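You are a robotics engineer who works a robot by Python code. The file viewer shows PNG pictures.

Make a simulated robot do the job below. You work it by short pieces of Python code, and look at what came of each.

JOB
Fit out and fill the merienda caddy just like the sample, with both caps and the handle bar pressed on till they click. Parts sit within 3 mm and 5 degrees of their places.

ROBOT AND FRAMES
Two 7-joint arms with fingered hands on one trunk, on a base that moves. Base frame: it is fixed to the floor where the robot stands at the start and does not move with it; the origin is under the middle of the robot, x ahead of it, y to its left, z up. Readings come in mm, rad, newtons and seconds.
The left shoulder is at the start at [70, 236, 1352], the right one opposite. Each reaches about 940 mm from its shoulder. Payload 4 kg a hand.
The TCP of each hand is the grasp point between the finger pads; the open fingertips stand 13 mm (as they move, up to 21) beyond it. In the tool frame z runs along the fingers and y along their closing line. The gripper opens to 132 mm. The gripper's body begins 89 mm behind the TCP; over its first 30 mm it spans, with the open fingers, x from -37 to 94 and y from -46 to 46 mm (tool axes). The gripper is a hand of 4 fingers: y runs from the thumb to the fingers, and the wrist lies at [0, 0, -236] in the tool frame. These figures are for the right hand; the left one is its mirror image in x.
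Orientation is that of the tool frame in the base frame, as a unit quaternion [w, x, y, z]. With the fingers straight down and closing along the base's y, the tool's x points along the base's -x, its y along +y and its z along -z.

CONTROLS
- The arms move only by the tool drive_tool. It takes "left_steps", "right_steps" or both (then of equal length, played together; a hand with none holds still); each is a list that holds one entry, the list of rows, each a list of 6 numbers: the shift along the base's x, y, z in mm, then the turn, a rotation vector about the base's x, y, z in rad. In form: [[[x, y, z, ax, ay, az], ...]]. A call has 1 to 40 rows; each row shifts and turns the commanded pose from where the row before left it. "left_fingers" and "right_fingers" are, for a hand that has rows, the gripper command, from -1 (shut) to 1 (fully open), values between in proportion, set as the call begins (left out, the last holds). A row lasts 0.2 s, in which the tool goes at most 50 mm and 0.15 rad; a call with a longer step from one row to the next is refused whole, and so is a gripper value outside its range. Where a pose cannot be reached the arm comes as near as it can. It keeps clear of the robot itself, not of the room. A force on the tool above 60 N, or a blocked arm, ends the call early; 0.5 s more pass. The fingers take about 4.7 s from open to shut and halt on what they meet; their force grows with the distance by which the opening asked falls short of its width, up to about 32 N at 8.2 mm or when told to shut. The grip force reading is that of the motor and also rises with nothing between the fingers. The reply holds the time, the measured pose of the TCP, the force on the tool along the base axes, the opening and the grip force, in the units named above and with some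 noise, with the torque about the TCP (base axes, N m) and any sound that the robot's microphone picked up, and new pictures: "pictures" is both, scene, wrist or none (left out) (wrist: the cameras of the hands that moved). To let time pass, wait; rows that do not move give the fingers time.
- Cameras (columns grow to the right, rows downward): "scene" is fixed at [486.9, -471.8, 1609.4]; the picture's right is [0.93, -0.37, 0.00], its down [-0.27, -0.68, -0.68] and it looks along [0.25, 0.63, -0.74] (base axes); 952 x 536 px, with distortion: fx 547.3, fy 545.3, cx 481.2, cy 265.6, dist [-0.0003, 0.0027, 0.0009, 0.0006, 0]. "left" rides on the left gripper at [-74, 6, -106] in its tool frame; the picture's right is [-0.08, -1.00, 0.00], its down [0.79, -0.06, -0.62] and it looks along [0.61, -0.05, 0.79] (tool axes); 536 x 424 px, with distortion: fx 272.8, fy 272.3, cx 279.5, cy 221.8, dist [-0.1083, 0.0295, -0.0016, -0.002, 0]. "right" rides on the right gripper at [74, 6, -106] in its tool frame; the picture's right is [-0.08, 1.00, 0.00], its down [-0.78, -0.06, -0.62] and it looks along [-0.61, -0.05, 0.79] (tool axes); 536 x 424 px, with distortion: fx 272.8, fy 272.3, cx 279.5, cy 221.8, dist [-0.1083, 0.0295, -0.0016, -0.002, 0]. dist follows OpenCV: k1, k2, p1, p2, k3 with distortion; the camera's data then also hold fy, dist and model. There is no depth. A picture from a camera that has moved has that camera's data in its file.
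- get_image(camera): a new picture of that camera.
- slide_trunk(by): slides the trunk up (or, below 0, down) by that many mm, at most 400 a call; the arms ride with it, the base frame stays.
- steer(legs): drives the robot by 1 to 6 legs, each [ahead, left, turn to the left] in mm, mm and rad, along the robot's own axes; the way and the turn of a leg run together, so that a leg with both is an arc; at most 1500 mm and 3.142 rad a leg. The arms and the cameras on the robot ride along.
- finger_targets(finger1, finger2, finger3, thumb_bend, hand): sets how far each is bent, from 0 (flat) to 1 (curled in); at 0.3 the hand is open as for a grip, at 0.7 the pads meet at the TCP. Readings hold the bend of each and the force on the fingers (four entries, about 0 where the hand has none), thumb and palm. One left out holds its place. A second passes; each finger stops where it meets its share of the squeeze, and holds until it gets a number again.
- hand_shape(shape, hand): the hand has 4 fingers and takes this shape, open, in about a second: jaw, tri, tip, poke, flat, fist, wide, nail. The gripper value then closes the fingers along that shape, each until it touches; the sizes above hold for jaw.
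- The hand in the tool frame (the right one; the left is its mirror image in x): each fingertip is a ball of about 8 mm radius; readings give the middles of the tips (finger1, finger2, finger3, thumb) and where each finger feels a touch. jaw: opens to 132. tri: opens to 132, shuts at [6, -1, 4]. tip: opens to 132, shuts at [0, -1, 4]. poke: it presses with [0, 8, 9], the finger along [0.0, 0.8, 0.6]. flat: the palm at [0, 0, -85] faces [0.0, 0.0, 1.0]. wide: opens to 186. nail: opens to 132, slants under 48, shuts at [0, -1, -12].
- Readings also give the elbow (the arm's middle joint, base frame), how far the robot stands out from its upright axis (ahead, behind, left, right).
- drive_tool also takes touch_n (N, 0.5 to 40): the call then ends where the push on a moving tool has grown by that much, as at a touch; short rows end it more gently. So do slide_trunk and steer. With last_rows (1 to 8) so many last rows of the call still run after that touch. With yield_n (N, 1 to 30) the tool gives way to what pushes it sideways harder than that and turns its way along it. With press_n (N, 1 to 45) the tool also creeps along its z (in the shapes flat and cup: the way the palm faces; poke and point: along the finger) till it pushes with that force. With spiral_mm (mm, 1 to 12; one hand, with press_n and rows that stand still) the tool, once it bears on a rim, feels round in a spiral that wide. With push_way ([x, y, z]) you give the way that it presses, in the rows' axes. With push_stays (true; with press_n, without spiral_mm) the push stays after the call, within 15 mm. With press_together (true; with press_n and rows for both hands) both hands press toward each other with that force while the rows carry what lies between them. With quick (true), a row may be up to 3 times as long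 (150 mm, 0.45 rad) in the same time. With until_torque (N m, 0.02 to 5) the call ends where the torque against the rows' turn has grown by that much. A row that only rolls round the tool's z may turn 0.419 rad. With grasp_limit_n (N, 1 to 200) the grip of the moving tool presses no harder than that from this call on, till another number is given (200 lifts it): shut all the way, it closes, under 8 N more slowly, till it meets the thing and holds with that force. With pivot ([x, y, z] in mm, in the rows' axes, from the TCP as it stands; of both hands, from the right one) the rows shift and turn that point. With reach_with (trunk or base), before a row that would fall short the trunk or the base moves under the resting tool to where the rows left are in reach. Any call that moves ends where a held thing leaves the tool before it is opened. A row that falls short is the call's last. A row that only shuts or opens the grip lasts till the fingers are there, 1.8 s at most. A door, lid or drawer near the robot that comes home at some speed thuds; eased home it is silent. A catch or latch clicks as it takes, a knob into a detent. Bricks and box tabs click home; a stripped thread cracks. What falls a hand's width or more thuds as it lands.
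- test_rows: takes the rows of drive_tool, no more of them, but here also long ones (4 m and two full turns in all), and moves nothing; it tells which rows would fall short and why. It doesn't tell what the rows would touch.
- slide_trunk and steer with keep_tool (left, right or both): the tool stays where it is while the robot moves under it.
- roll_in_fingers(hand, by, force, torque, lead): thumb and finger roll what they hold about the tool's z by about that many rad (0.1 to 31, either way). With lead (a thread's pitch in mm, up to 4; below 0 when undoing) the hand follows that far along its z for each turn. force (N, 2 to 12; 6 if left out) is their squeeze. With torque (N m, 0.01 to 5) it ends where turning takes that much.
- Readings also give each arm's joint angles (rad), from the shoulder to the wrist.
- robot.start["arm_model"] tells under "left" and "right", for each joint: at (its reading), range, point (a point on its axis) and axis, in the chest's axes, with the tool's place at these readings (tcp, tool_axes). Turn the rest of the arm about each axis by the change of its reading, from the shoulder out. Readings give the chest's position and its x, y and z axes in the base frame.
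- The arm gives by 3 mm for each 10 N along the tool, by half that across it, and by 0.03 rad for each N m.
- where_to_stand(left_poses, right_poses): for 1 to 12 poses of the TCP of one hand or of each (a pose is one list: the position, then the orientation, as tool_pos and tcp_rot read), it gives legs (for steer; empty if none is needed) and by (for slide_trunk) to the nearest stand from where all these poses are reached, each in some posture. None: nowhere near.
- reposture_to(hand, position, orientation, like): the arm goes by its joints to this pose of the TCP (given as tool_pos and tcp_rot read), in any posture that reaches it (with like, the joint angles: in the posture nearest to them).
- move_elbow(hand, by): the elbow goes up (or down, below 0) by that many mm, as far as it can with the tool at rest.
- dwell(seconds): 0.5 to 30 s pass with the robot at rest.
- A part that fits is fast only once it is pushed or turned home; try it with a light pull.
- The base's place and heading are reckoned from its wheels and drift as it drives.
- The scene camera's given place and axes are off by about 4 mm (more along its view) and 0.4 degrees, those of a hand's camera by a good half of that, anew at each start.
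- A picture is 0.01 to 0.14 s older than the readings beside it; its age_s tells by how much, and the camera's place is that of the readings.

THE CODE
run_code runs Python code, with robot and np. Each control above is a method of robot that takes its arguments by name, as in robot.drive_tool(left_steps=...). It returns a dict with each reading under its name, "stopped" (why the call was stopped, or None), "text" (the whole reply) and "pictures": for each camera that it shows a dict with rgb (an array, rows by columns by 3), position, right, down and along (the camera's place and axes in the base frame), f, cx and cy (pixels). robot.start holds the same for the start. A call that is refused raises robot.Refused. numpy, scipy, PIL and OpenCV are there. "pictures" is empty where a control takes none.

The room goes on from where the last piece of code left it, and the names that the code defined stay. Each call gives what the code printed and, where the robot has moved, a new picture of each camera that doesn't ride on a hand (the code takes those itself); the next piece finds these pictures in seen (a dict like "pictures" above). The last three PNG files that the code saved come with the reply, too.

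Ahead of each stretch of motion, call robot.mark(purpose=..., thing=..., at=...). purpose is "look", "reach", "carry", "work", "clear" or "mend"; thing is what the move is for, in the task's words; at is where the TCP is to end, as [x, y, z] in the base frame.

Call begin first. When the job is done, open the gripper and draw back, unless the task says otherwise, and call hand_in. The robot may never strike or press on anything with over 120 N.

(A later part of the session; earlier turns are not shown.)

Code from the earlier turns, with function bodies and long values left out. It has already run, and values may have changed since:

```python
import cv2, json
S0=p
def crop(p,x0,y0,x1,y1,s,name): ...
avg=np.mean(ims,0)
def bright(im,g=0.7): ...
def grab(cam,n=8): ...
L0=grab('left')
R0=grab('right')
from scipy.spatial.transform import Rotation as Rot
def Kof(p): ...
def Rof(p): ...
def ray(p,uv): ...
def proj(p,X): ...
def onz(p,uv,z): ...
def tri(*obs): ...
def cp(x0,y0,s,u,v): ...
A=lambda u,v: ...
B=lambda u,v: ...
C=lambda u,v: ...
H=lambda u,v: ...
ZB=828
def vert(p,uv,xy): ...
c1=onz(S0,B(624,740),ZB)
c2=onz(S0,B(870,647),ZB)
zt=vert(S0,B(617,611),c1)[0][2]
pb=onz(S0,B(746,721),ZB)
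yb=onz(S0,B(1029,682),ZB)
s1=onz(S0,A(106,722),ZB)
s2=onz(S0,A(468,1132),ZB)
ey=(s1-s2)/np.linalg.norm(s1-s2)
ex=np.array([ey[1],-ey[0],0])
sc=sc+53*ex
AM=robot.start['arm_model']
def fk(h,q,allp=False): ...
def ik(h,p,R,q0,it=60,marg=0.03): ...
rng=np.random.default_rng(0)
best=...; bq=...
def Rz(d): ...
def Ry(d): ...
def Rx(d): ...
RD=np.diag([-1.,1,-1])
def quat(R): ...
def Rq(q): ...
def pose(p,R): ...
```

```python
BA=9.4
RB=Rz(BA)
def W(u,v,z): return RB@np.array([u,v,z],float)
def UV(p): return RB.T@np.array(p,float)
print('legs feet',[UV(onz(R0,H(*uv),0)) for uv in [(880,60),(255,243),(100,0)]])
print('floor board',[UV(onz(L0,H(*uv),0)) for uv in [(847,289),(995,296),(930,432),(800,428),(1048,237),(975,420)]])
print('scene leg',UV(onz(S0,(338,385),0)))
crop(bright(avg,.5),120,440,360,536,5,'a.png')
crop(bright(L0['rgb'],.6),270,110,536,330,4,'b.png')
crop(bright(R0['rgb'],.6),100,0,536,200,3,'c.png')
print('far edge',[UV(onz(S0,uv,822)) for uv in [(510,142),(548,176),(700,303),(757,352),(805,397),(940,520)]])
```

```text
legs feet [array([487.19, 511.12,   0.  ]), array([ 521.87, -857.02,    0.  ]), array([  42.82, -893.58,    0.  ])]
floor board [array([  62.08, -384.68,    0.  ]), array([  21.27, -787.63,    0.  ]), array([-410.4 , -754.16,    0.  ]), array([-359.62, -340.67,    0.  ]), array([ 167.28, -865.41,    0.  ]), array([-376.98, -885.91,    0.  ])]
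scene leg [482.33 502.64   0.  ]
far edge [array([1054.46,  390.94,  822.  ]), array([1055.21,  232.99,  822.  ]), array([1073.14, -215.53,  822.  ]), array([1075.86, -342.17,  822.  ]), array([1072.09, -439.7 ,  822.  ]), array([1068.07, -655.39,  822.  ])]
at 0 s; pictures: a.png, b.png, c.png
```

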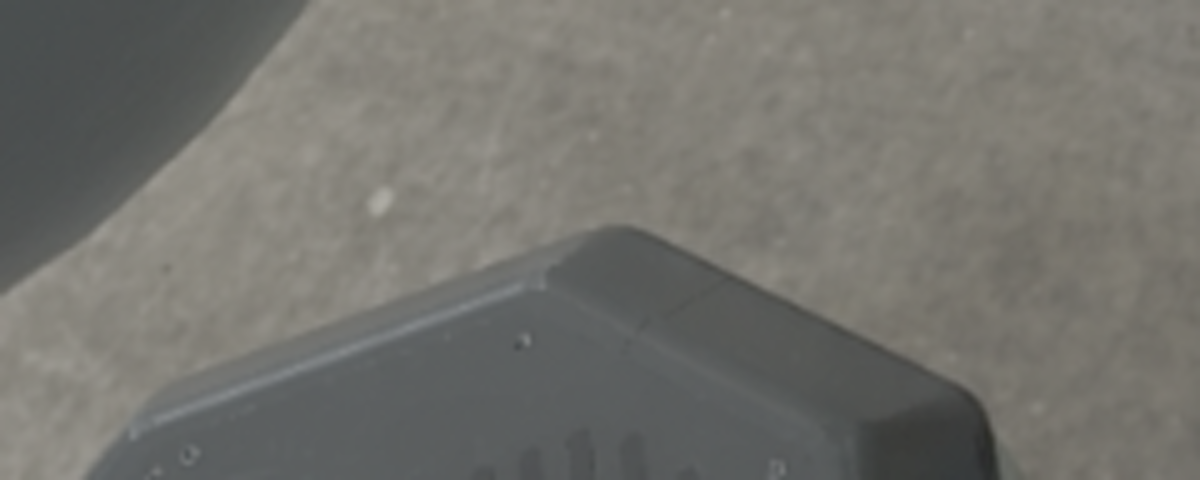

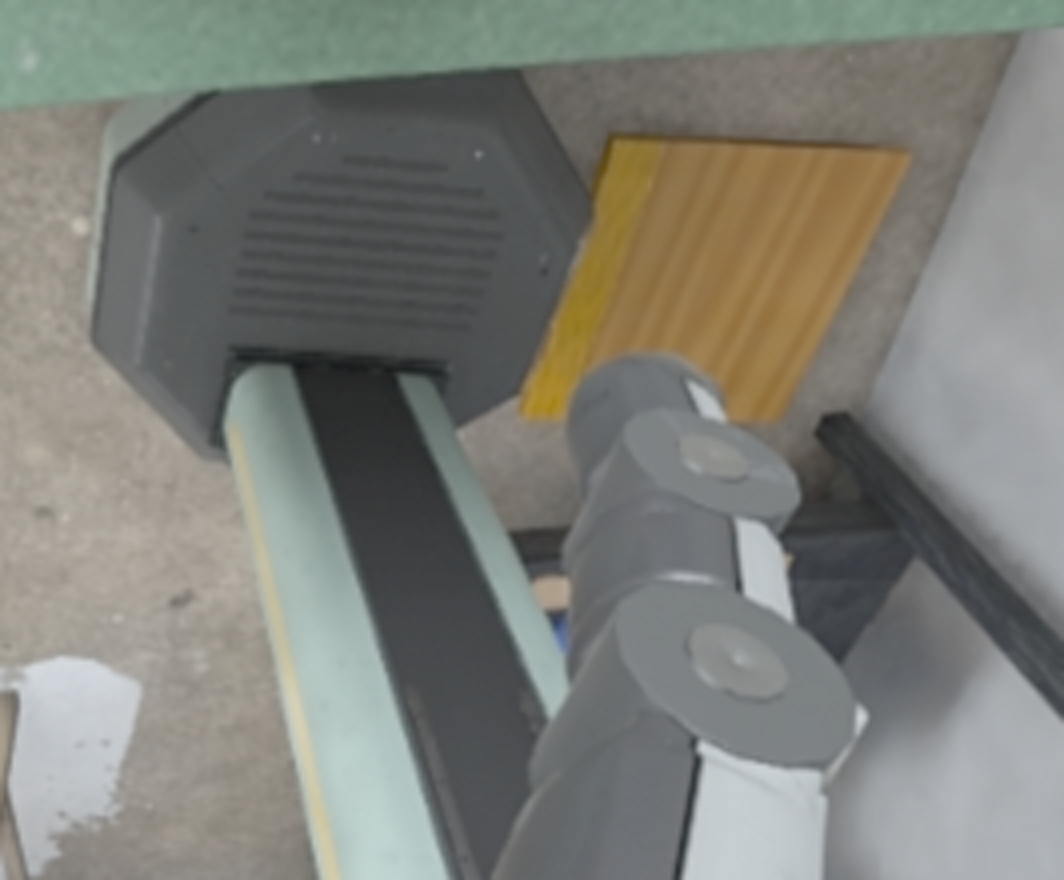

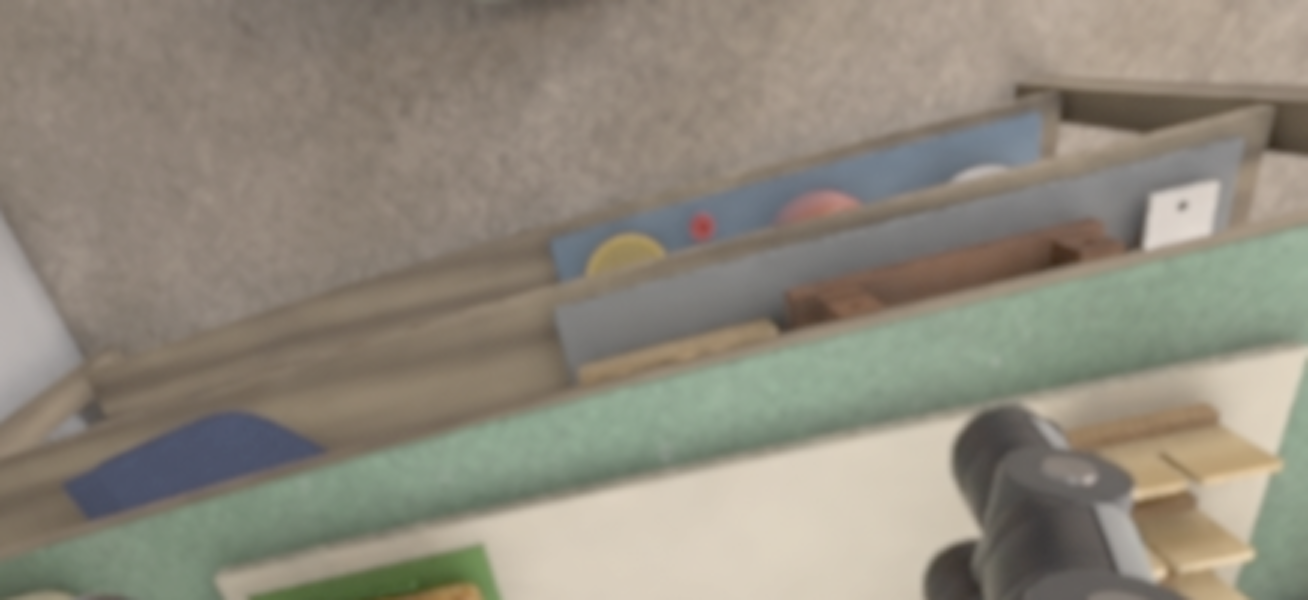

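```python
def ori(psi,tilt=0):
    # left hand: camera azimuth psi (board frame); tilt>0 leans the hand away from its camera side
    return RB@Rz(psi)@Ry(-tilt)@RD
def tochest(st,p,R):
    Rc=Rz(BA+st[2]); c=W(st[0],st[1],1352.4+st[3])+Rc@np.array([8,2,0])
    return Rc.T@(p-c),Rc.T@R
rgL=np.array(AM['left']['range'])
def sols(st,p,R,n=10):
    pc,Rc=tochest(st,p,R);out=[]
    for i in range(n):
        q,e1,e2=ik('left',pc,Rc,rng.uniform(rgL[:,0],rgL[:,1])*0.8,it=50)
        if e1<1.5 and e2<0.01: out.append((np.min(np.minimum(q-rgL[:,0],rgL[:,1]-q)),q,fk('left',q,True)[2][3]))
    return sorted(out,key=lambda a:-a[0])
KP={'d1':(W(546,171,885),ori(90)),'d1up':(W(546,171,990),ori(90)),'d1 -90':(W(546,171,885),ori(-90)),'cad180':(W(756,152,885),ori(177)),'cad0':(W(756,152,885),ori(-3)),'cad90':(W(756,152,990),ori(87)),
'rcap':(W(999,11,842),ori(90)),'rbot':(W(996,-165,915),ori(90)),'roll1':(W(564,-200,848),ori(90)),'roll4':(W(736,-200,848),ori(90)),'roll1t':(W(564,-200,848),ori(90,-25)),
'pl90':(W(733,106,945),ori(20,90)),'pl65':(W(733,106,945),ori(20,65)),'pl65b':(W(733,198,945),ori(-20,65)),'pl65c':(W(733,198,945),ori(50,65))}
import time;t0=time.time()
for st in [(160,0,-45,-60),(160,0,-58,-60)]:
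    print(st)
    for k,(p,R) in KP.items():
        s=sols(st,p,R)
        print(' ',k,len(s),*( (round(s[0][0],2),s[0][1],s[0][2].round(),'elbow z',round(min(a[2][2] for a in s)),round(max(a[2][2] for a in s))) if s else ()))
print(time.time()-t0)
```

```text
(160, 0, -45, -60)
  d1 0
  d1up 0
  d1 -90 0
  cad180 5 0.46 [ 0.26  1.79 -0.79  2.02 -1.01 -0.02  1.06] [ 73. 578.  58.] elbow z -51 162
  cad0 6 0.36 [ 1.7   0.1   2.01  2.01  1.11 -0.06 -1.33] [407. 297.  34.] elbow z -51 180
  cad90 6 0.21 [ 2.69  0.46  2.36  2.17  0.03  0.34 -0.14] [217. 408. 262.] elbow z 49 262
  rcap 7 0.37 [ 1.    0.4   0.44  0.44  1.1  -1.38  2.27] [ 346.  382. -145.] elbow z -145 -51
  rbot 1 0.06 [ 1.23  0.26  0.16  0.25  0.69 -1.47  2.94] [391. 329. -80.] elbow z -80 -80
  roll1 1 0.13 [ 1.38  0.61 -1.77  1.96 -1.34 -0.26  0.55] [361. 409. -62.] elbow z -62 -62
  roll4 4 0.16 [ 1.38  0.74 -1.7   1.52 -1.31 -0.12 -0.01] [338. 444. -54.] elbow z -321 69
  roll1t 5 0.31 [ 0.74  0.98 -1.19  2.2  -1.04 -0.63  0.05] [ 222.  506. -151.] elbow z -328 -147
  pl90 2 0.27 [-0.56 -0.13 -0.04  2.13  1.1   0.12  1.51] [ -91.  189. -307.] elbow z -313 -307
  pl65 4 0.1 [-0.46 -0.08 -0.06  2.41  1.33 -0.47  1.13] [ -58.  204. -324.] elbow z -324 -319
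  pl65b 3 0.17 [-0.99 -0.06  0.95  2.34 -0.48 -0.19  2.29] [-214.  238. -207.] elbow z -323 -207
  pl65c 3 0.06 [-0.1  -0.33  0.34  2.27  1.41 -0.28  1.  ] [  62.  131. -332.] elbow z -332 -329
(160, 0, -58, -60)
  d1 0
  d1up 0
  d1 -90 0
  cad180 3 0.41 [2.56 0.8  2.09 2.1  0.18 0.1  1.34] [200. 502. 178.] elbow z 40 178
  cad0 6 0.42 [ 0.12  2.13 -1.22  2.09 -0.42  0.08 -2.02] [ 57. 544. 160.] elbow z -1 181
  cad90 5 0.33 [ 0.86  2.23 -1.28  2.17 -1.1   0.18 -0.57] [-73. 526. 132.] elbow z 87 264
  rcap 7 0.34 [ 1.4   1.19 -1.96  0.78 -1.13  0.33 -0.88] [217. 546. -36.] elbow z -243 -3
  rbot 3 0.28 [1.6  0.53 2.27 0.53 1.19 0.62 1.41] [353. 431. -10.] elbow z -199 1
  roll1 4 0.35 [ 1.62  0.85 -2.13  2.16 -1.11 -0.25  0.68] [314. 479.  -3.] elbow z -69 7
  roll4 6 0.14 [ 1.85 -0.17  2.43  1.81  0.73  0.1   1.03] [404. 194.  74.] elbow z -82 78
  roll1t 6 0.19 [-0.13  0.96 -0.23  2.33 -1.22 -0.73 -0.06] [  70.  515. -206.] elbow z -206 30
  pl90 4 0.23 [-0.7  -0.17  0.13  2.18  1.16  0.09  1.64] [-130.  178. -283.] elbow z -284 -282
  pl65 0
  pl65b 6 0.11 [-1.04 -0.29  1.17  2.28 -0.54 -0.02  2.32] [-221.  162. -184.] elbow z -316 -182
  pl65c 4 0.06 [-0.17 -0.34  0.63  2.35  1.38 -0.4   1.05] [  35.  137. -333.] elbow z -333 -330
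2.2530763149261475
at 0 s; pictures: none, as the robot has not moved
```

```python
from scipy.spatial.transform import Slerp
def track(h,q,p,R,rg):
    mid=rg.mean(1);half=(rg[:,1]-rg[:,0])/2
    for k in range(8):
        t,Rc,P,AX=fk(h,q,True)
        e=np.r_[(p-t)/300,cv2.Rodrigues(R@Rc.T)[0].ravel()]
        J=np.r_[np.cross(AX,t-P).T/300,AX.T]
        Ji=J.T@np.linalg.inv(J@J.T+1e-3*np.eye(6))
        n=np.linalg.svd(J)[2][-1]
        g=np.exp(-(q-rg[:,0])/0.15)-np.exp(-(rg[:,1]-q)/0.15)
        dq=Ji@e+(n*np.clip(0.15*(n@g),-.04,.04) if k<5 else 0)
        dq*=min(1,0.3/max(1e-9,np.abs(dq).max()))
        q=np.clip(q+dq,rg[:,0],rg[:,1])
    t,Rc=fk(h,q)
    return q,np.linalg.norm(p-t)+300*np.linalg.norm(cv2.Rodrigues(R@Rc.T)[0])
def simseq(st,seq,q,verbose=False):
    p0,R0_=fk('left',q);out=[]
    for name,p,R in seq:
        p,R=tochest(st,p,R);rv=cv2.Rodrigues(R@R0_.T)[0].ravel()
        n=int(max(np.linalg.norm(p-p0)/50,np.linalg.norm(rv)/0.2))+1;m=9;em=0
        for i in range(1,n+1):
            q,e=track('left',q,p0+(p-p0)*i/n,cv2.Rodrigues(rv*i/n)[0]@R0_,rgL)
            m=min(m,np.min(np.minimum(q-rgL[:,0],rgL[:,1]-q)));em=max(em,e)
        out.append(m-em/100);p0,R0_=p,R
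        if verbose:print(name,round(m,2),round(em,1),q,fk('left',q,True)[2][3].round())
    return np.array(out)
seq=[('d1',W(546,171,890),ori(90)),('up',W(546,171,980),ori(90)),('c',W(756,152,980),ori(177)),('c',W(756,152,890),ori(177)),('d3',W(647,171,900),ori(90)),('c90',W(756,152,990),ori(87)),('c90',W(756,152,900),ori(87)),('up',W(700,100,1050),ori(87))]
for ur,(uc,vc,ps) in zip([564,621,679,736],[(777,105,-53),(731,107,-35),(781,197,47),(735,199,22)]):
    seq+=[('pick',W(ur,-200,848),ori(90,-32)),('lift',W(ur,-180,950),ori(90,-32)),('over',W(uc,vc,1040),ori(ps,58)),('pl',W(uc,vc,947),ori(ps,58)),('over',W(uc,vc,1040),ori(ps,58))]
q0=np.array(robot.start['left_joint angles'])
res=[]
for u0 in [40,80,120,160]:
  for de in [-22,-9.4,5]:
    for tz in [-100,0,80]:
        o=simseq((u0,0,de,tz),seq,q0.copy());res.append((o.min(),u0,de,tz,o))
res.sort(key=lambda a:-a[0])
for r_ in res[:8]:print(r_)
simseq((res[0][1],0,res[0][2],res[0][3]),seq,q0.copy(),True)
```

```text
(np.float64(-2.5312680569753785), 120, -22, -100, array([ 0.08, -0.06,  0.08,  0.12,  0.16,  0.17,  0.16,  0.17, -2.15, -1.52, -0.85, -1.02, -1.03, -2.09, -1.45, -0.14, -0.98, -0.62, -2.22, -1.59, -1.4 ,
       -1.46, -1.46, -2.53, -1.92, -0.59, -1.14, -1.01]))
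(np.float64(-2.5495655189581448), 160, -22, -100, array([-0.33, -1.03, -0.39,  0.18,  0.22,  0.22,  0.22,  0.21, -2.32, -1.7 , -0.88, -1.32, -1.11, -2.11, -1.48, -0.55, -1.39, -0.81, -2.11, -1.47, -1.71,
       -1.82, -1.82, -2.29, -1.67, -1.61, -2.55, -2.53]))
(np.float64(-2.8516304315062895), 80, -22, -100, array([ 0.2 ,  0.13,  0.16,  0.06,  0.1 ,  0.12,  0.09,  0.13, -2.09, -1.45, -0.29, -0.11,  0.08, -2.16, -1.52, -0.16, -0.46,  0.04, -2.42, -1.8 , -1.14,
       -1.3 , -1.15, -2.85, -2.27, -0.75, -0.14, -0.03]))
(np.float64(-3.2474981002973005), 40, -22, -100, array([ 0.29,  0.27,  0.09, -0.09,  0.04,  0.05,  0.02,  0.07, -2.11, -1.48, -0.1 ,  0.04,  0.13, -2.32, -1.69, -0.27,  0.01,  0.12, -2.7 , -2.11, -0.94,
       -1.46, -0.94, -3.25, -2.7 , -1.23,  0.02,  0.08]))
(np.float64(-3.932545070924215), 160, -22, 0, array([-0.05, -0.22,  0.05, -0.35, -0.09,  0.16, -0.13,  0.09, -3.93, -3.29, -1.6 , -1.12, -0.23, -3.75, -3.1 , -1.41, -2.32, -1.15, -3.73, -3.08, -1.58,
       -2.85, -2.08, -3.88, -3.24, -2.33, -3.81, -2.81]))
(np.float64(-4.038345585034786), 160, -9.4, -100, array([ 0.1 ,  0.02,  0.01, -0.29, -0.1 , -0.01, -0.18, -0.07, -3.7 , -3.18, -1.92, -0.11,  0.04, -3.66, -3.14, -1.93, -0.25,  0.06, -3.77, -3.28, -2.64,
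       -3.01, -2.76, -4.04, -3.56, -2.32, -2.72, -2.51]))
(np.float64(-4.072250283325594), 120, -22, 0, array([ 0.02,  0.09,  0.11, -0.68, -0.4 ,  0.13, -0.47,  0.05, -3.78, -3.13, -1.43, -1.04,  0.  , -3.72, -3.07, -1.37, -1.59, -0.19, -3.81, -3.18, -1.4 ,
       -2.84, -2.04, -4.07, -3.46, -1.63, -2.87, -1.83]))
(np.float64(-4.305462371747218), 120, -9.4, -100, array([ 0.13,  0.16, -0.29, -0.83, -0.57, -0.36, -0.72, -0.4 , -3.65, -3.14, -1.89,  0.03,  0.09, -3.72, -3.22, -2.02,  0.02,  0.14, -3.94, -3.46, -2.57,
       -3.04, -2.67, -4.31, -3.85, -2.64, -1.83, -1.37]))
d1 0.08 0.0 [-0.81  2.11  0.39  2.44 -0.98 -0.1  -0.03] [222. 525. 111.]
up 0.0 5.8 [-0.45  2.09  0.4   2.51 -1.13  0.18  0.02] [171. 530. 153.]
c 0.08 0.0 [-0.84  2.35  0.55  1.74 -1.05  0.41  1.13] [273. 471. 152.]
c 0.12 0.0 [-1.03  2.37  0.51  1.7  -0.87  0.3   1.16] [302. 465. 112.]
d3 0.16 0.0 [-0.79  2.27  0.33  2.13 -0.84  0.12 -0.19] [249. 494. 143.]
c90 0.17 0.0 [-0.78  2.39  0.46  1.75 -0.98  0.46 -0.41] [270. 460. 170.]
c90 0.16 0.0 [-0.99  2.38  0.48  1.72 -0.86  0.32 -0.4 ] [300. 462. 122.]
up 0.17 0.0 [-0.69  2.39  0.65  1.93 -1.14  0.49 -0.24] [254. 456. 192.]
pick 0.0 215.4 [-1.15  2.57  0.75  2.03 -0.26 -0.22  0.23] [351. 405. 104.]
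lift 0.0 152.1 [-1.15  2.57  0.91  2.14 -0.49 -0.1   0.32] [351. 402. 108.]
over 0.0 84.5 [-0.67  1.45  0.58  2.12 -0.54 -0.01 -3.  ] [ 70. 581. -35.]
pl 0.0 101.9 [-0.8   1.65  0.25  2.03 -0.04 -0.02 -3.  ] [112. 580.   4.]
over 0.0 103.1 [-0.77  1.46  0.66  2.12 -0.52 -0.01 -3.  ] [ 71. 581. -29.]
pick 0.0 208.8 [-1.15  2.57  0.73  1.88 -0.24 -0.07  0.17] [351. 406. 104.]
lift 0.0 144.9 [-1.15  2.57  0.87  1.99 -0.45  0.04  0.22] [351. 403. 107.]
over 0.0 14.0 [-0.63  1.3   0.58  2.42 -0.66 -0.51 -3.  ] [ 41. 573. -77.]
pl 0.0 98.5 [-0.94  1.5   0.35  2.31  0.   -0.52 -3.  ] [ 72. 581. -31.]
over 0.0 61.8 [-0.85  1.36  0.74  2.43 -0.57 -0.5  -3.  ] [ 43. 578. -50.]
pick 0.0 221.7 [-1.15  2.57  0.71  1.72 -0.22  0.08  0.13] [351. 406. 103.]
lift 0.0 158.7 [-1.15  2.57  0.84  1.81 -0.42  0.17  0.15] [351. 404. 106.]
over 0.0 140.0 [-0.99  2.57  0.6   2.   -1.47 -0.27 -0.45] [331. 408. 146.]
pl 0.0 145.9 [-1.15  2.57  0.59  1.88 -1.47 -0.42 -0.36] [351. 408. 100.]
over 0.0 145.8 [-0.99  2.57  0.6   2.   -1.47 -0.27 -0.45] [331. 408. 146.]
pick 0.0 253.1 [-1.15  2.57  0.7   1.55 -0.2   0.22  0.09] [351. 406. 103.]
lift 0.0 192.0 [-1.15  2.57  0.8   1.62 -0.39  0.31  0.09] [351. 404. 106.]
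over 0.0 58.9 [-0.86  2.57  0.47  2.44 -1.47 -0.68 -0.48] [309. 411. 176.]
pl 0.0 113.6 [-1.15  2.57  0.45  2.28 -1.47 -0.85 -0.25] [350. 412.  98.]
over 0.0 100.8 [-0.86  2.57  0.47  2.44 -1.47 -0.68 -0.48] [309. 411. 176.]
at 0 s; pictures: none, as the robot has not moved
```

```python
res=[]
for u0 in [40,80,120,160]:
  for de in [-35,-22,-9.4]:
    for tz in [-150,-75,0,80]:
        st=(u0,0,de,tz)
        q,e1,e2=ik('left',*tochest(st,W(546,171,1000),ori(90)),[1.5,0.9,-1.7,2.1,-1.3,0,0])
        o=simseq(st,seq,q);res.append((round(o.min(),2),u0,de,tz,o,q))
res.sort(key=lambda a:-a[0])
for r_ in res[:8]:print(r_[:5])
simseq((res[0][1],0,res[0][2],res[0][3]),seq,res[0][5].copy(),True);
```

```text
(np.float64(-0.06), 40, -9.4, -150, array([ 0.17,  0.21,  0.19,  0.25,  0.28,  0.19,  0.23,  0.18,  0.27,  0.65,  0.  , -0.06,  0.  ,  0.23,  0.47,  0.2 ,  0.05,  0.13,  0.43,  0.42,  0.06,
        0.05,  0.04,  0.08,  0.39,  0.15,  0.16,  0.14]))
(np.float64(-0.09), 40, -9.4, -75, array([ 0.18,  0.22,  0.24,  0.3 ,  0.31,  0.27,  0.29,  0.21,  0.3 ,  0.64, -0.09, -0.08, -0.06,  0.16,  0.49,  0.07, -0.04,  0.04,  0.32,  0.44,  0.06,
        0.06,  0.04,  0.09,  0.31,  0.15,  0.18,  0.13]))
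(np.float64(-0.2), 80, -9.4, -150, array([ 0.17,  0.21,  0.23,  0.29,  0.29,  0.23,  0.27,  0.21,  0.3 ,  0.63, -0.08, -0.2 , -0.1 ,  0.21,  0.5 ,  0.22,  0.01,  0.11,  0.33,  0.46,  0.05,
        0.04,  0.04,  0.09,  0.53,  0.11,  0.1 ,  0.1 ]))
(np.float64(-0.31), 40, -9.4, 0, array([ 0.2 ,  0.24,  0.25,  0.33,  0.32,  0.32,  0.32,  0.24,  0.32,  0.64, -0.11, -0.08, -0.07,  0.12,  0.51, -0.06, -0.07, -0.03,  0.25,  0.43,  0.07,
        0.09,  0.03, -0.31,  0.06,  0.16,  0.21,  0.13]))
(np.float64(-0.38), 80, -9.4, -75, array([ 0.17,  0.22,  0.24,  0.33,  0.31,  0.29,  0.32,  0.23,  0.32,  0.62, -0.24, -0.38, -0.21,  0.13,  0.51,  0.04, -0.22, -0.03,  0.31,  0.48,  0.04,
        0.04,  0.03,  0.09,  0.48,  0.1 ,  0.1 ,  0.08]))
(np.float64(-0.38), 120, -9.4, -150, array([ 0.15,  0.16,  0.22,  0.3 ,  0.3 ,  0.24,  0.29,  0.22,  0.32,  0.55, -0.15, -0.38, -0.23,  0.21,  0.53,  0.18, -0.09,  0.1 ,  0.2 ,  0.5 ,  0.03,
        0.02,  0.03,  0.1 ,  0.61,  0.08,  0.03,  0.06]))
(np.float64(-0.49), 80, -9.4, 0, array([ 0.19,  0.23,  0.25,  0.35,  0.33,  0.34,  0.36,  0.25,  0.34,  0.63, -0.28, -0.49, -0.48,  0.07,  0.53, -0.24, -0.43, -0.2 ,  0.22,  0.48,  0.04,
        0.04,  0.02,  0.09,  0.37,  0.1 ,  0.12,  0.06]))
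(np.float64(-0.51), 80, -9.4, 80, array([ 0.29,  0.28,  0.29,  0.37,  0.35,  0.38,  0.38,  0.29,  0.37,  0.61, -0.48, -0.44, -0.5 ,  0.04,  0.57, -0.28, -0.5 , -0.51,  0.13,  0.4 ,  0.04,
        0.08,  0.01, -0.37, -0.14,  0.16,  0.2 ,  0.07]))
d1 0.17 0.0 [ 2.05  0.79 -2.22  2.04 -1.16  0.17 -0.23] [307. 463. 106.]
up 0.21 0.0 [ 2.27  0.78 -2.2   2.06 -1.26  0.37 -0.23] [279. 461. 157.]
c 0.19 0.0 [ 1.99  0.31 -2.33  0.98 -1.27  0.68  0.73] [383. 317. 120.]
c 0.25 0.0 [ 1.84  0.34 -2.29  0.99 -1.16  0.55  0.79] [394. 327.  70.]
d3 0.28 0.0 [ 2.03  0.62 -2.28  1.64 -1.12  0.34 -0.44] [340. 417. 114.]
c90 0.19 0.0 [ 2.02  0.29 -2.37  0.98 -1.25  0.72 -0.83] [380. 314. 128.]
c90 0.23 0.0 [ 1.86  0.34 -2.31  1.   -1.16  0.57 -0.78] [393. 327.  77.]
up 0.18 0.0 [ 2.19  0.31 -2.3   1.26 -1.28  0.72 -0.63] [352. 317. 182.]
pick 0.27 0.0 [ 1.63  0.26 -1.95  1.59 -0.64  0.09 -0.04] [409. 294.  11.]
lift 0.65 0.0 [ 1.8   0.35 -1.86  1.71 -0.77  0.19  0.05] [395. 325.  70.]
over 0.0 0.0 [ 2.09  1.   -2.33  1.72 -0.19  0.21 -3.  ] [256. 513.  86.]
pl 0.0 6.2 [ 1.95  0.91 -2.48  1.66  0.07  0.15 -3.  ] [286. 497.  63.]
over 0.0 0.0 [ 2.14  0.97 -2.41  1.72 -0.13  0.22 -2.97] [258. 508.  97.]
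pick 0.23 0.0 [ 1.47  0.24 -1.69  1.32 -0.87  0.12 -0.31] [408. 287. -38.]
lift 0.47 0.0 [ 1.63  0.32 -1.63  1.45 -0.99  0.2  -0.2 ] [404. 314.  21.]
over 0.2 0.0 [ 2.05  1.12 -2.16  2.05 -0.41 -0.3  -2.8 ] [228. 535.  67.]
pl 0.05 0.0 [ 1.87  1.07 -2.27  1.99 -0.13 -0.37 -2.95] [250. 528.  37.]
over 0.13 0.0 [ 2.07  1.11 -2.18  2.05 -0.4  -0.3  -2.79] [228. 534.  70.]
pick 0.43 0.0 [ 1.46  0.14 -1.67  1.01 -0.93  0.25 -0.48] [411. 251. -41.]
lift 0.42 0.0 [ 1.62  0.22 -1.62  1.15 -1.04  0.3  -0.39] [411. 281.  18.]
over 0.06 0.0 [ 2.12  0.11 -2.49  1.47 -1.41 -0.18 -0.95] [374. 252. 161.]
pl 0.05 0.0 [ 1.91  0.11 -2.47  1.39 -1.41 -0.33 -0.88] [401. 252.  93.]
over 0.04 0.0 [ 2.11  0.12 -2.47  1.47 -1.42 -0.2  -0.95] [376. 255. 159.]
pick 0.08 0.0 [ 1.51 -0.07 -1.93  0.57 -0.82  0.6  -0.5 ] [409. 182. -29.]
lift 0.39 0.0 [ 1.69  0.06 -1.85  0.79 -0.95  0.58 -0.46] [412. 226.  34.]
over 0.15 0.0 [ 2.26  0.46 -2.42  2.01 -1.27 -0.58 -1.13] [328. 368. 187.]
pl 0.16 0.0 [ 2.    0.45 -2.39  1.93 -1.28 -0.78 -1.08] [367. 367. 114.]
over 0.14 0.0 [ 2.22  0.5  -2.35  2.   -1.33 -0.61 -1.15] [331. 380. 174.]
at 0 s; pictures: none, as the robot has not moved
```

```python
def mkseq(th):
    s=seq[:8]
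    for ur,(uc,vc,ps) in zip([564,621,679,736],[(777,105,-46),(731,107,-30),(781,197,40),(735,199,15)]):
        s=s+[('pick',W(ur,-200,848),ori(90,th-90)),('lift',W(ur,-180,950),ori(90,th-90)),('over',W(uc,vc,1025),ori(ps,th)),('pl',W(uc,vc,947),ori(ps,th)),('over',W(uc,vc,1000),ori(ps,th))]
    return s
res=[]
for th in [55]:
 for u0 in [0,30,60]:
  for v0 in [-20,30]:
   for de in [-20,-9.4,0]:
    for tz in [-220,-150,-80]:
        st=(u0,v0,de,tz)
        q,e1,e2=ik('left',*tochest(st,W(546,171,1000),ori(90)),[1.5,0.9,-1.7,2.1,-1.3,0,0])
        o=simseq(st,mkseq(th),q);res.append((round(o.min(),2),st,th,o,q))
res.sort(key=lambda a:-a[0])
for r_ in res[:10]:print(r_[:4])
simseq(res[0][1],mkseq(res[0][2]),res[0][4].copy(),True);
print(robot.start['text'][-300:])
```

```text
(np.float64(0.1), (60, 30, -9.4, -220), 55, array([0.18, 0.22, 0.17, 0.22, 0.25, 0.14, 0.2 , 0.17, 0.26, 0.67, 0.2 , 0.12, 0.15, 0.39, 0.47, 0.4 , 0.39, 0.39, 0.43, 0.44, 0.1 , 0.11, 0.1 , 0.13, 0.44,
       0.19, 0.2 , 0.2 ]))
(np.float64(0.08), (30, 30, -9.4, -150), 55, array([0.19, 0.24, 0.19, 0.24, 0.27, 0.15, 0.21, 0.18, 0.27, 0.64, 0.13, 0.08, 0.1 , 0.32, 0.46, 0.4 , 0.26, 0.3 , 0.45, 0.41, 0.12, 0.12, 0.1 , 0.13, 0.27,
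       0.19, 0.22, 0.24]))
(np.float64(0.07), (60, -20, 0, -150), 55, array([0.2 , 0.26, 0.21, 0.25, 0.28, 0.16, 0.21, 0.21, 0.29, 0.57, 0.12, 0.07, 0.1 , 0.3 , 0.47, 0.34, 0.21, 0.25, 0.38, 0.41, 0.15, 0.17, 0.14, 0.13, 0.21,
       0.21, 0.24, 0.31]))
(np.float64(0.05), (60, 30, -9.4, -150), 55, array([0.19, 0.24, 0.22, 0.28, 0.29, 0.23, 0.25, 0.21, 0.3 , 0.65, 0.12, 0.05, 0.08, 0.32, 0.48, 0.4 , 0.25, 0.31, 0.44, 0.44, 0.1 , 0.11, 0.09, 0.13, 0.41,
       0.18, 0.2 , 0.19]))
(np.float64(0.04), (60, -20, -9.4, -220), 55, array([0.16, 0.17, 0.15, 0.2 , 0.24, 0.13, 0.19, 0.15, 0.24, 0.65, 0.1 , 0.04, 0.06, 0.32, 0.5 , 0.39, 0.28, 0.33, 0.4 , 0.46, 0.1 , 0.11, 0.09, 0.12, 0.54,
       0.19, 0.21, 0.19]))
(np.float64(0.04), (60, -20, 0, -80), 55, array([0.19, 0.26, 0.24, 0.3 , 0.3 , 0.23, 0.25, 0.23, 0.31, 0.55, 0.07, 0.04, 0.06, 0.25, 0.47, 0.21, 0.11, 0.16, 0.31, 0.37, 0.17, 0.18, 0.14, 0.06, 0.16,
       0.19, 0.23, 0.32]))
(np.float64(0.03), (0, 30, -20, -220), 55, array([0.13, 0.11, 0.06, 0.13, 0.21, 0.03, 0.12, 0.07, 0.17, 0.64, 0.08, 0.03, 0.05, 0.31, 0.46, 0.4 , 0.29, 0.33, 0.42, 0.42, 0.05, 0.06, 0.04, 0.08, 0.48,
       0.17, 0.18, 0.14]))
(np.float64(0.02), (30, -20, -9.4, -220), 55, array([0.17, 0.17, 0.07, 0.16, 0.22, 0.02, 0.14, 0.11, 0.2 , 0.68, 0.11, 0.06, 0.08, 0.32, 0.47, 0.39, 0.27, 0.31, 0.45, 0.42, 0.12, 0.12, 0.1 , 0.12, 0.49,
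       0.21, 0.23, 0.24]))
(np.float64(0.02), (30, -20, -9.4, -150), 55, array([0.16, 0.19, 0.18, 0.24, 0.27, 0.17, 0.22, 0.17, 0.26, 0.66, 0.05, 0.02, 0.04, 0.26, 0.49, 0.27, 0.15, 0.19, 0.46, 0.43, 0.13, 0.13, 0.11, 0.13, 0.46,
       0.21, 0.25, 0.28]))
(np.float64(0.02), (30, 30, -20, -220), 55, array([0.12, 0.1 , 0.11, 0.17, 0.21, 0.1 , 0.16, 0.1 , 0.2 , 0.62, 0.09, 0.02, 0.04, 0.32, 0.49, 0.37, 0.31, 0.36, 0.39, 0.46, 0.04, 0.04, 0.03, 0.07, 0.54,
       0.13, 0.13, 0.1 ]))
d1 0.18 0.0 [ 2.25  0.71 -2.22  2.12 -1.16  0.34 -0.09] [294. 442. 163.]
up 0.22 0.0 [ 2.46  0.69 -2.2   2.08 -1.24  0.56 -0.14] [259. 435. 210.]
c 0.17 0.0 [ 2.14  0.24 -2.39  1.04 -1.29  0.81  0.79] [365. 297. 168.]
c 0.22 0.0 [ 2.    0.32 -2.32  1.13 -1.19  0.63  0.89] [380. 320. 123.]
d3 0.25 0.0 [ 2.2   0.57 -2.3   1.73 -1.14  0.46 -0.34] [324. 400. 165.]
c90 0.14 0.0 [ 2.17  0.23 -2.43  1.04 -1.28  0.85 -0.78] [362. 292. 175.]
c90 0.2 0.0 [ 2.02  0.31 -2.33  1.13 -1.2   0.65 -0.69] [378. 318. 130.]
up 0.17 0.0 [ 2.34  0.2  -2.37  1.23 -1.3   0.9  -0.61] [328. 281. 225.]
pick 0.26 0.0 [ 1.76  0.24 -1.92  1.67 -0.63  0.12  0.1 ] [406. 287.  56.]
lift 0.67 0.0 [ 1.93  0.32 -1.82  1.74 -0.75  0.25  0.19] [386. 314. 113.]
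over 0.2 0.0 [ 2.21  0.96 -2.24  1.85 -0.42  0.05 -2.8 ] [252. 504. 118.]
pl 0.12 0.0 [ 2.06  0.96 -2.28  1.85 -0.28 -0.04 -2.88] [268. 505.  86.]
over 0.15 0.0 [ 2.16  0.97 -2.23  1.85 -0.39  0.01 -2.83] [257. 506. 106.]
pick 0.39 0.0 [ 1.57  0.24 -1.65  1.42 -0.89  0.13 -0.17] [410. 285.  -3.]
lift 0.47 0.0 [ 1.74  0.29 -1.59  1.49 -1.    0.25 -0.08] [402. 305.  57.]
over 0.4 0.0 [ 2.25  0.97 -2.15  2.12 -0.66 -0.33 -2.45] [245. 506. 124.]
pl 0.39 0.0 [ 2.05  0.99 -2.17  2.12 -0.5  -0.47 -2.59] [261. 511.  83.]
over 0.39 0.0 [ 2.13  1.   -2.09  2.12 -0.65 -0.39 -2.5 ] [251. 512. 100.]
pick 0.43 0.0 [ 1.56  0.15 -1.65  1.14 -0.92  0.26 -0.33] [413. 257.  -4.]
lift 0.44 0.0 [ 1.73  0.21 -1.61  1.22 -1.03  0.36 -0.25] [407. 277.  56.]
over 0.1 0.0 [ 2.31  0.13 -2.47  1.63 -1.35 -0.1  -1.02] [339. 258. 216.]
pl 0.11 0.0 [ 2.13  0.13 -2.45  1.62 -1.36 -0.23 -0.93] [371. 260. 167.]
over 0.1 0.0 [ 2.24  0.14 -2.44  1.63 -1.37 -0.16 -0.99] [351. 263. 198.]
pick 0.13 0.0 [ 1.62  0.01 -1.85  0.81 -0.82  0.53 -0.38] [413. 207.  11.]
lift 0.44 0.0 [ 1.79  0.08 -1.81  0.9  -0.93  0.6  -0.33] [407. 231.  71.]
over 0.19 0.0 [ 2.43  0.5  -2.38  2.09 -1.2  -0.43 -1.28] [287. 380. 227.]
pl 0.2 0.0 [ 2.22  0.5  -2.36  2.08 -1.23 -0.62 -1.21] [330. 381. 174.]
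over 0.2 0.0 [ 2.33  0.53 -2.31  2.09 -1.27 -0.51 -1.27] [306. 391. 199.]
 -1.433, 0.29, 1.738]
right_elbow: [386.0, -328.5, 1460.5]
trunk travel left (down, up): [-831.0, 109.0]
robot x, y, heading: [-3.9, -1.0, -0.004]
stands out: [589.0, 288.0, 573.0, 389.0]
chest position: [4.7, 1.7, 1352.4]
chest axes: [[1.0, 0.0, -0.0034], [0.0, 1.0, -0.0011], [0.0034, 0.0011, 1.0]]
at 0 s; pictures: none, as the robot has not moved
```

```python
ST={'r':robot.start}
def cur(h='left'):
    r=ST['r']; return np.array(r[h+'_tool_pos'],float),Rq(r[h+'_tcp_rot'])
def rv(R): return Rot.from_matrix(R).as_rotvec()
def rm(v): return Rot.from_rotvec(v).as_matrix()
rows=[[-178/10,-337/10,-10/10,0,0,-1.0/10]]*10
print(robot.test_rows(right_steps=[rows])['text'])
st1=(60,30,-6,-170)
pc,Rc=tochest(st1,W(546,171,990),ori(90)); qd,_,_=ik('left',pc,Rc,[2.2,0.75,-2.2,2.1,-1.2,0.3,-0.1]); print(pc,qd, W(60,30,0))
```

```text
right hand would fall short: row 5, 6, 7, 8, 9, 10 (row 5: joint 4, 5 at its end (1 is at the shoulder); short by 39.0 mm and 0.105 rad; the last pose is in reach with the trunk moved by -200.0 mm; with reach_with the robot looks for a place from which the rows are in reach)
right fingertips at the last pose, as now bent (base frame): [[279.0, -322.0, 1107.0], [291.0, -342.0, 1106.0], [304.0, -361.0, 1106.0], [166.0, -422.0, 1107.0]]
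[ 460.6   189.03 -192.4 ] [ 2.27  0.65 -2.09  2.05 -1.27  0.45 -0.14] [54.29 39.4   0.  ]
at 0 s; pictures: scene
```

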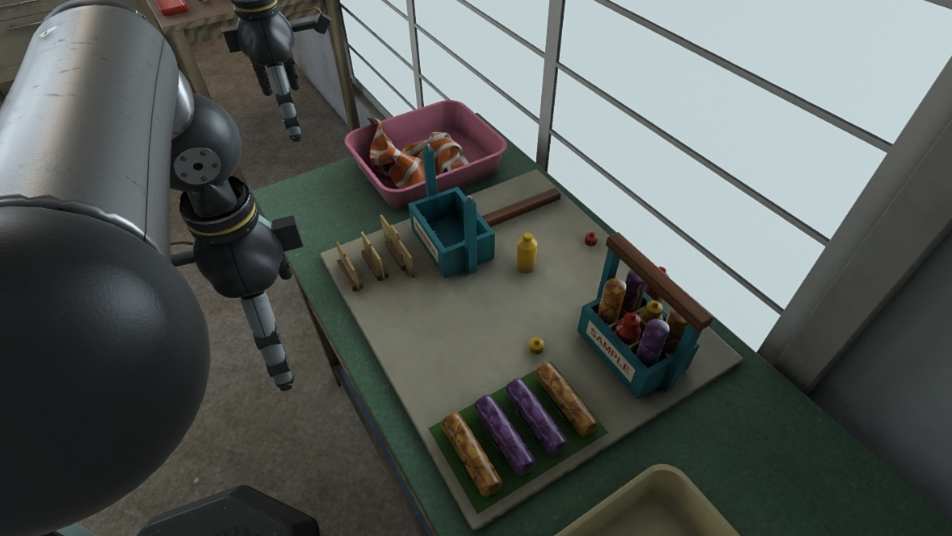

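```python
for tgt,yaw in [((230,-400,800),-0.8),((250,-400,850),-0.6),((220,-380,720),-0.6)]:
    d=(np.array(tgt)-cur('right')[0])/12
    rows=[[*d,0,0,yaw/12]]*12
    print(robot.test_rows(right_steps=[rows])['text'])
```

```text
every row is in reach
right fingertips at the last pose, as now bent (base frame): [[265.0, -334.0, 795.0], [281.0, -351.0, 795.0], [297.0, -367.0, 795.0], [174.0, -455.0, 796.0]]
every row is in reach
right fingertips at the last pose, as now bent (base frame): [[271.0, -328.0, 845.0], [290.0, -341.0, 845.0], [309.0, -354.0, 845.0], [206.0, -464.0, 846.0]]
every row is in reach
right fingertips at the last pose, as now bent (base frame): [[241.0, -308.0, 716.0], [260.0, -321.0, 716.0], [279.0, -334.0, 716.0], [176.0, -444.0, 717.0]]
at 0 s; pictures: scene
```

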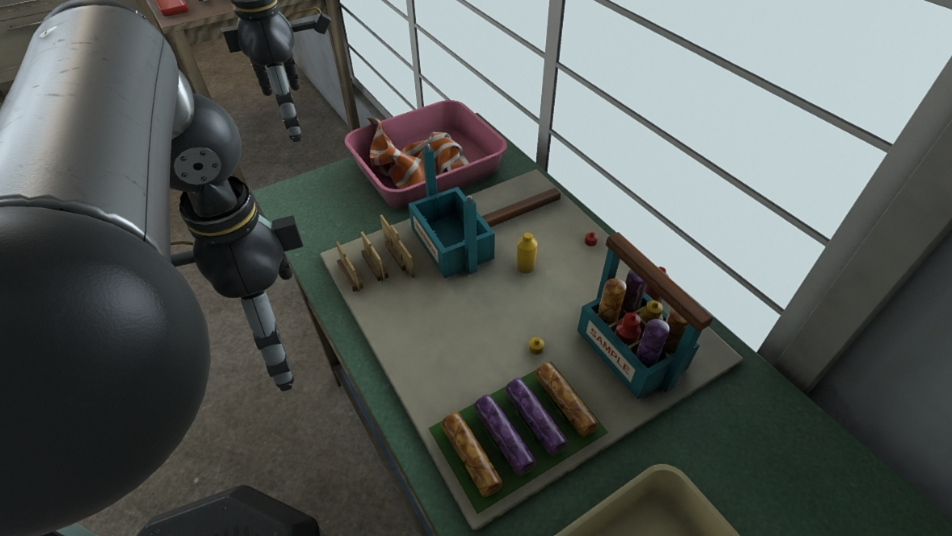

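```python
def show(r,h='left'):
    ST['r']=r
    print('stop:',r['stopped'],'| t',r['clock'],'| pos',r[h+'_tool_pos'],'uv',UV(r[h+'_tool_pos']).round(1),'| F',r[h+'_wrist_force'],'T',r[h+'_torque'],'| w',r[h+'_gripper_width'],'gf',r[h+'_grasp_force'],r[h+'_finger forces'],'| q',np.array(r[h+'_joint angles']))
    ex={k:v for k,v in r.items() if k not in robot.start}
    if ex:print('   extra',ex)
    return r
robot.mark(purpose='clear',thing='right hand, out of the work area',at=[230,-400,800])
d=(np.array([230,-400,800])-cur('right')[0])/12
r=show(robot.drive_tool(right_steps=[[[*map(float,d),0,0,-0.8/12]]*12]),'right')
robot.mark(purpose='reach',thing='first short divider',at=[float(v) for v in W(546,171,990)])
r=show(robot.steer(legs=[[59,39,0.063]]));print(r['text'])
```

```text
stop: None | t 2.9 | pos [227.5, -403.3, 799.8] uv [ 158.6 -435.   799.8] | F [0.0, 1.5, 0.5] T [0.0, 0.04, -0.04] | w 131.9 gf 0.0 [0.0, 0.0, 0.0, 0.0, 0.1, 0.0] | q [ 1.19  1.48 -2.19  2.14 -0.66 -0.5   1.22]
   extra {"right joints allow a turn about the tool's z of": [1.745, -4.189]}
stop: None | t 4.5 | pos [525.0, 437.9, 1137.9] uv [ 589.5  346.3 1137.9] | F [0.6, 1.0, -0.3] T [-0.01, 0.0, 0.04] | w 131.9 gf 0.0 [0.1, 0.0, 0.0, 0.0, 0.0, 0.1] | q [-0.61  2.29  0.53  1.92 -1.16  0.46 -2.29]
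clock: 4.5
left_tool_pos: [525.0, 437.9, 1137.9]
left_tcp_rot: [-0.002, -0.032, 0.999, -0.001]
left_wrist_force: [0.6, 1.0, -0.3]
left_torque: [-0.01, 0.0, 0.04]
left_gripper_width: 131.9
left_grasp_force: 0.0
left_shape: jaw
left_bend: [0.3, 0.3, 0.3, 0.3]
left_finger forces: [0.1, 0.0, 0.0, 0.0, 0.0, 0.1]
left_fingertips: [[-23.4, 73.7, 5.3], [0.2, 73.4, 5.0], [22.8, 73.4, 4.9], [0.1, -75.9, 4.0]]
left_joint angles: [-0.614, 2.29, 0.532, 1.92, -1.159, 0.459, -2.292]
left_elbow: [259.1, 543.8, 1530.8]
right_tool_pos: [313.1, -344.9, 799.4]
right_tcp_rot: [-0.002, 0.36, 0.933, 0.0]
right_wrist_force: [0.5, -0.7, 0.4]
right_torque: [-0.01, -0.01, 0.0]
right_gripper_width: 131.9
right_grasp_force: 0.1
right_shape: jaw
right_bend: [0.3, 0.3, 0.3, 0.3]
right_finger forces: [0.0, 0.0, 0.0, 0.1, 0.0, 0.0]
right_fingertips: [[22.7, 73.6, 5.0], [0.6, 74.0, 4.3], [-22.7, 74.2, 4.9], [0.1, -75.1, 4.4]]
right_joint angles: [1.189, 1.484, -2.19, 2.142, -0.661, -0.501, 1.22]
right_elbow: [212.0, -531.2, 1315.5]
trunk travel left (down, up): [-831.0, 109.0]
robot x, y, heading: [58.5, 42.7, 0.068]
stands out: [590.0, 288.0, 573.0, 651.0]
chest position: [64.6, 42.1, 1352.2]
chest axes: [[0.998, 0.0638, -0.0043], [-0.0638, 0.998, -0.0008], [0.0042, 0.0011, 1.0]]
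at 5 s; pictures: scene
```

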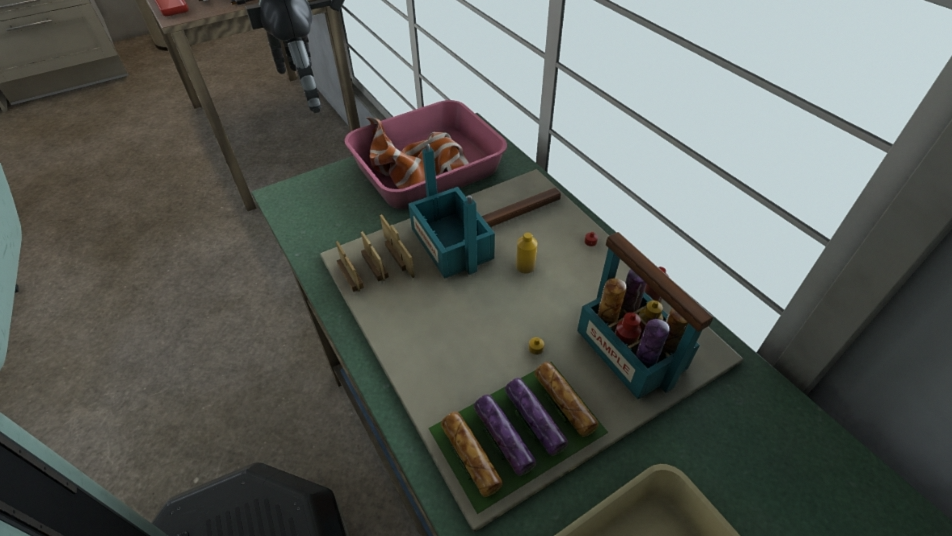

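```python
V={}
def snap(name,scene=False,n=8):
    p=grab('left',n); p['r']=ST['r']; V[name]=p
    if scene: V['S'+name]=grab('scene',n)
    return p
snap('a0')
r=show(robot.reposture_to(hand='left',position=[float(v) for v in W(597,171,1170)],orientation=quat(ori(90)),like=[2.3,0.62,-2.15,1.95,-1.25,0.5,-0.2]))
snap('a1');crop(bright(V['a1']['rgb'],.8),0,0,536,424,2,'a.png')
```

```text
stop: None | t 11.8 | pos [561.3, 264.6, 1169.3] uv [ 597.   169.4 1169.3] | F [-1.0, -0.7, -0.6] T [-0.02, 0.0, 0.03] | w 131.9 gf 0.1 [0.0, 0.0, 0.0, 0.0, 0.0, 0.0] | q [ 2.28  0.57 -2.15  1.86 -1.25  0.51 -0.28]
at 12 s; pictures: scene, a.png
```

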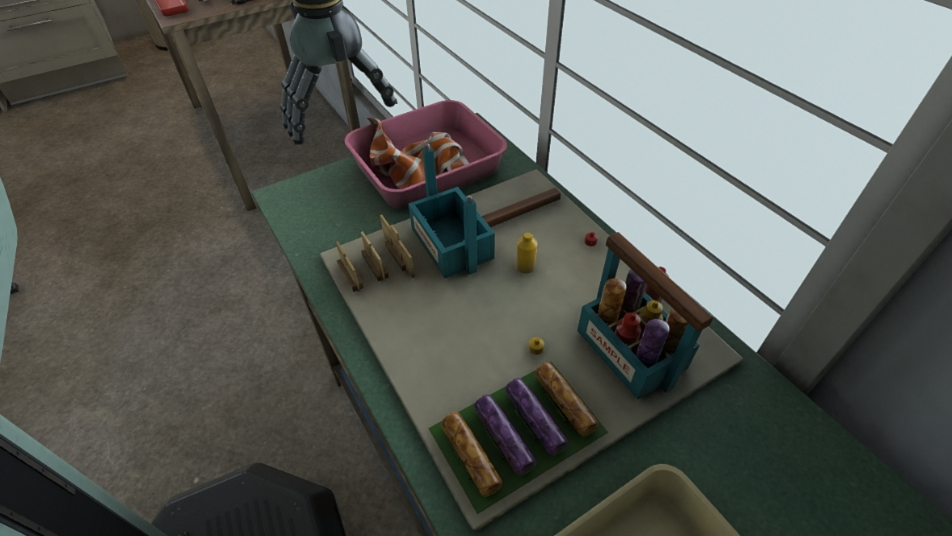

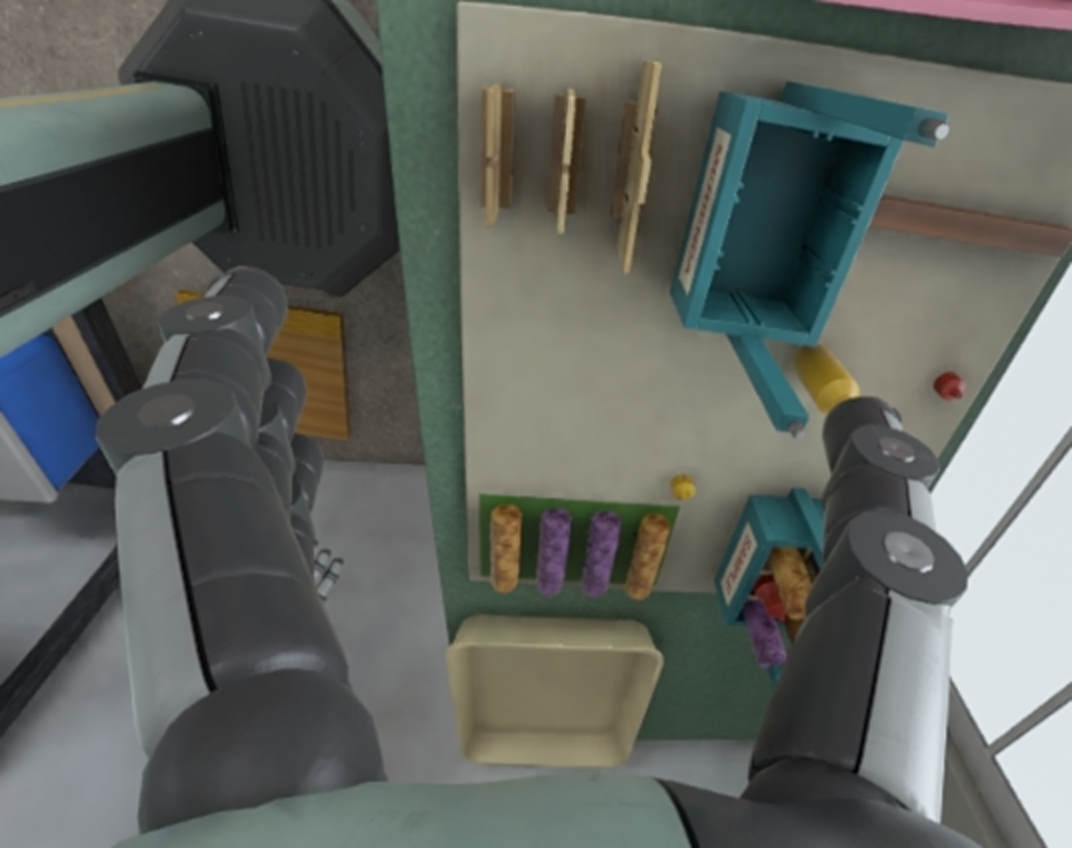

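```python
V['Sa1']=grab('scene',10)
r=show(robot.slide_trunk(by=-170))
snap('a2',True);crop(bright(V['a2']['rgb'],.8),0,0,536,424,2,'a.png')
crop(bright(V['a1']['rgb'],.7),320,30,490,230,6,'b.png')
crop(bright(V['a1']['rgb'],.8),220,0,350,145,8,'c.png')
```

```text
stop: None | t 14.5 | pos [559.1, 266.5, 1000.7] uv [ 595.1  171.6 1000.7] | F [0.1, 0.1, -0.5] T [0.01, 0.0, 0.0] | w 131.9 gf 0.1 [0.0, 0.1, 0.0, 0.0, 0.1, 0.1] | q [ 2.29  0.57 -2.16  1.86 -1.25  0.52 -0.28]
at 14 s; pictures: scene, a.png, b.png, c.png
```

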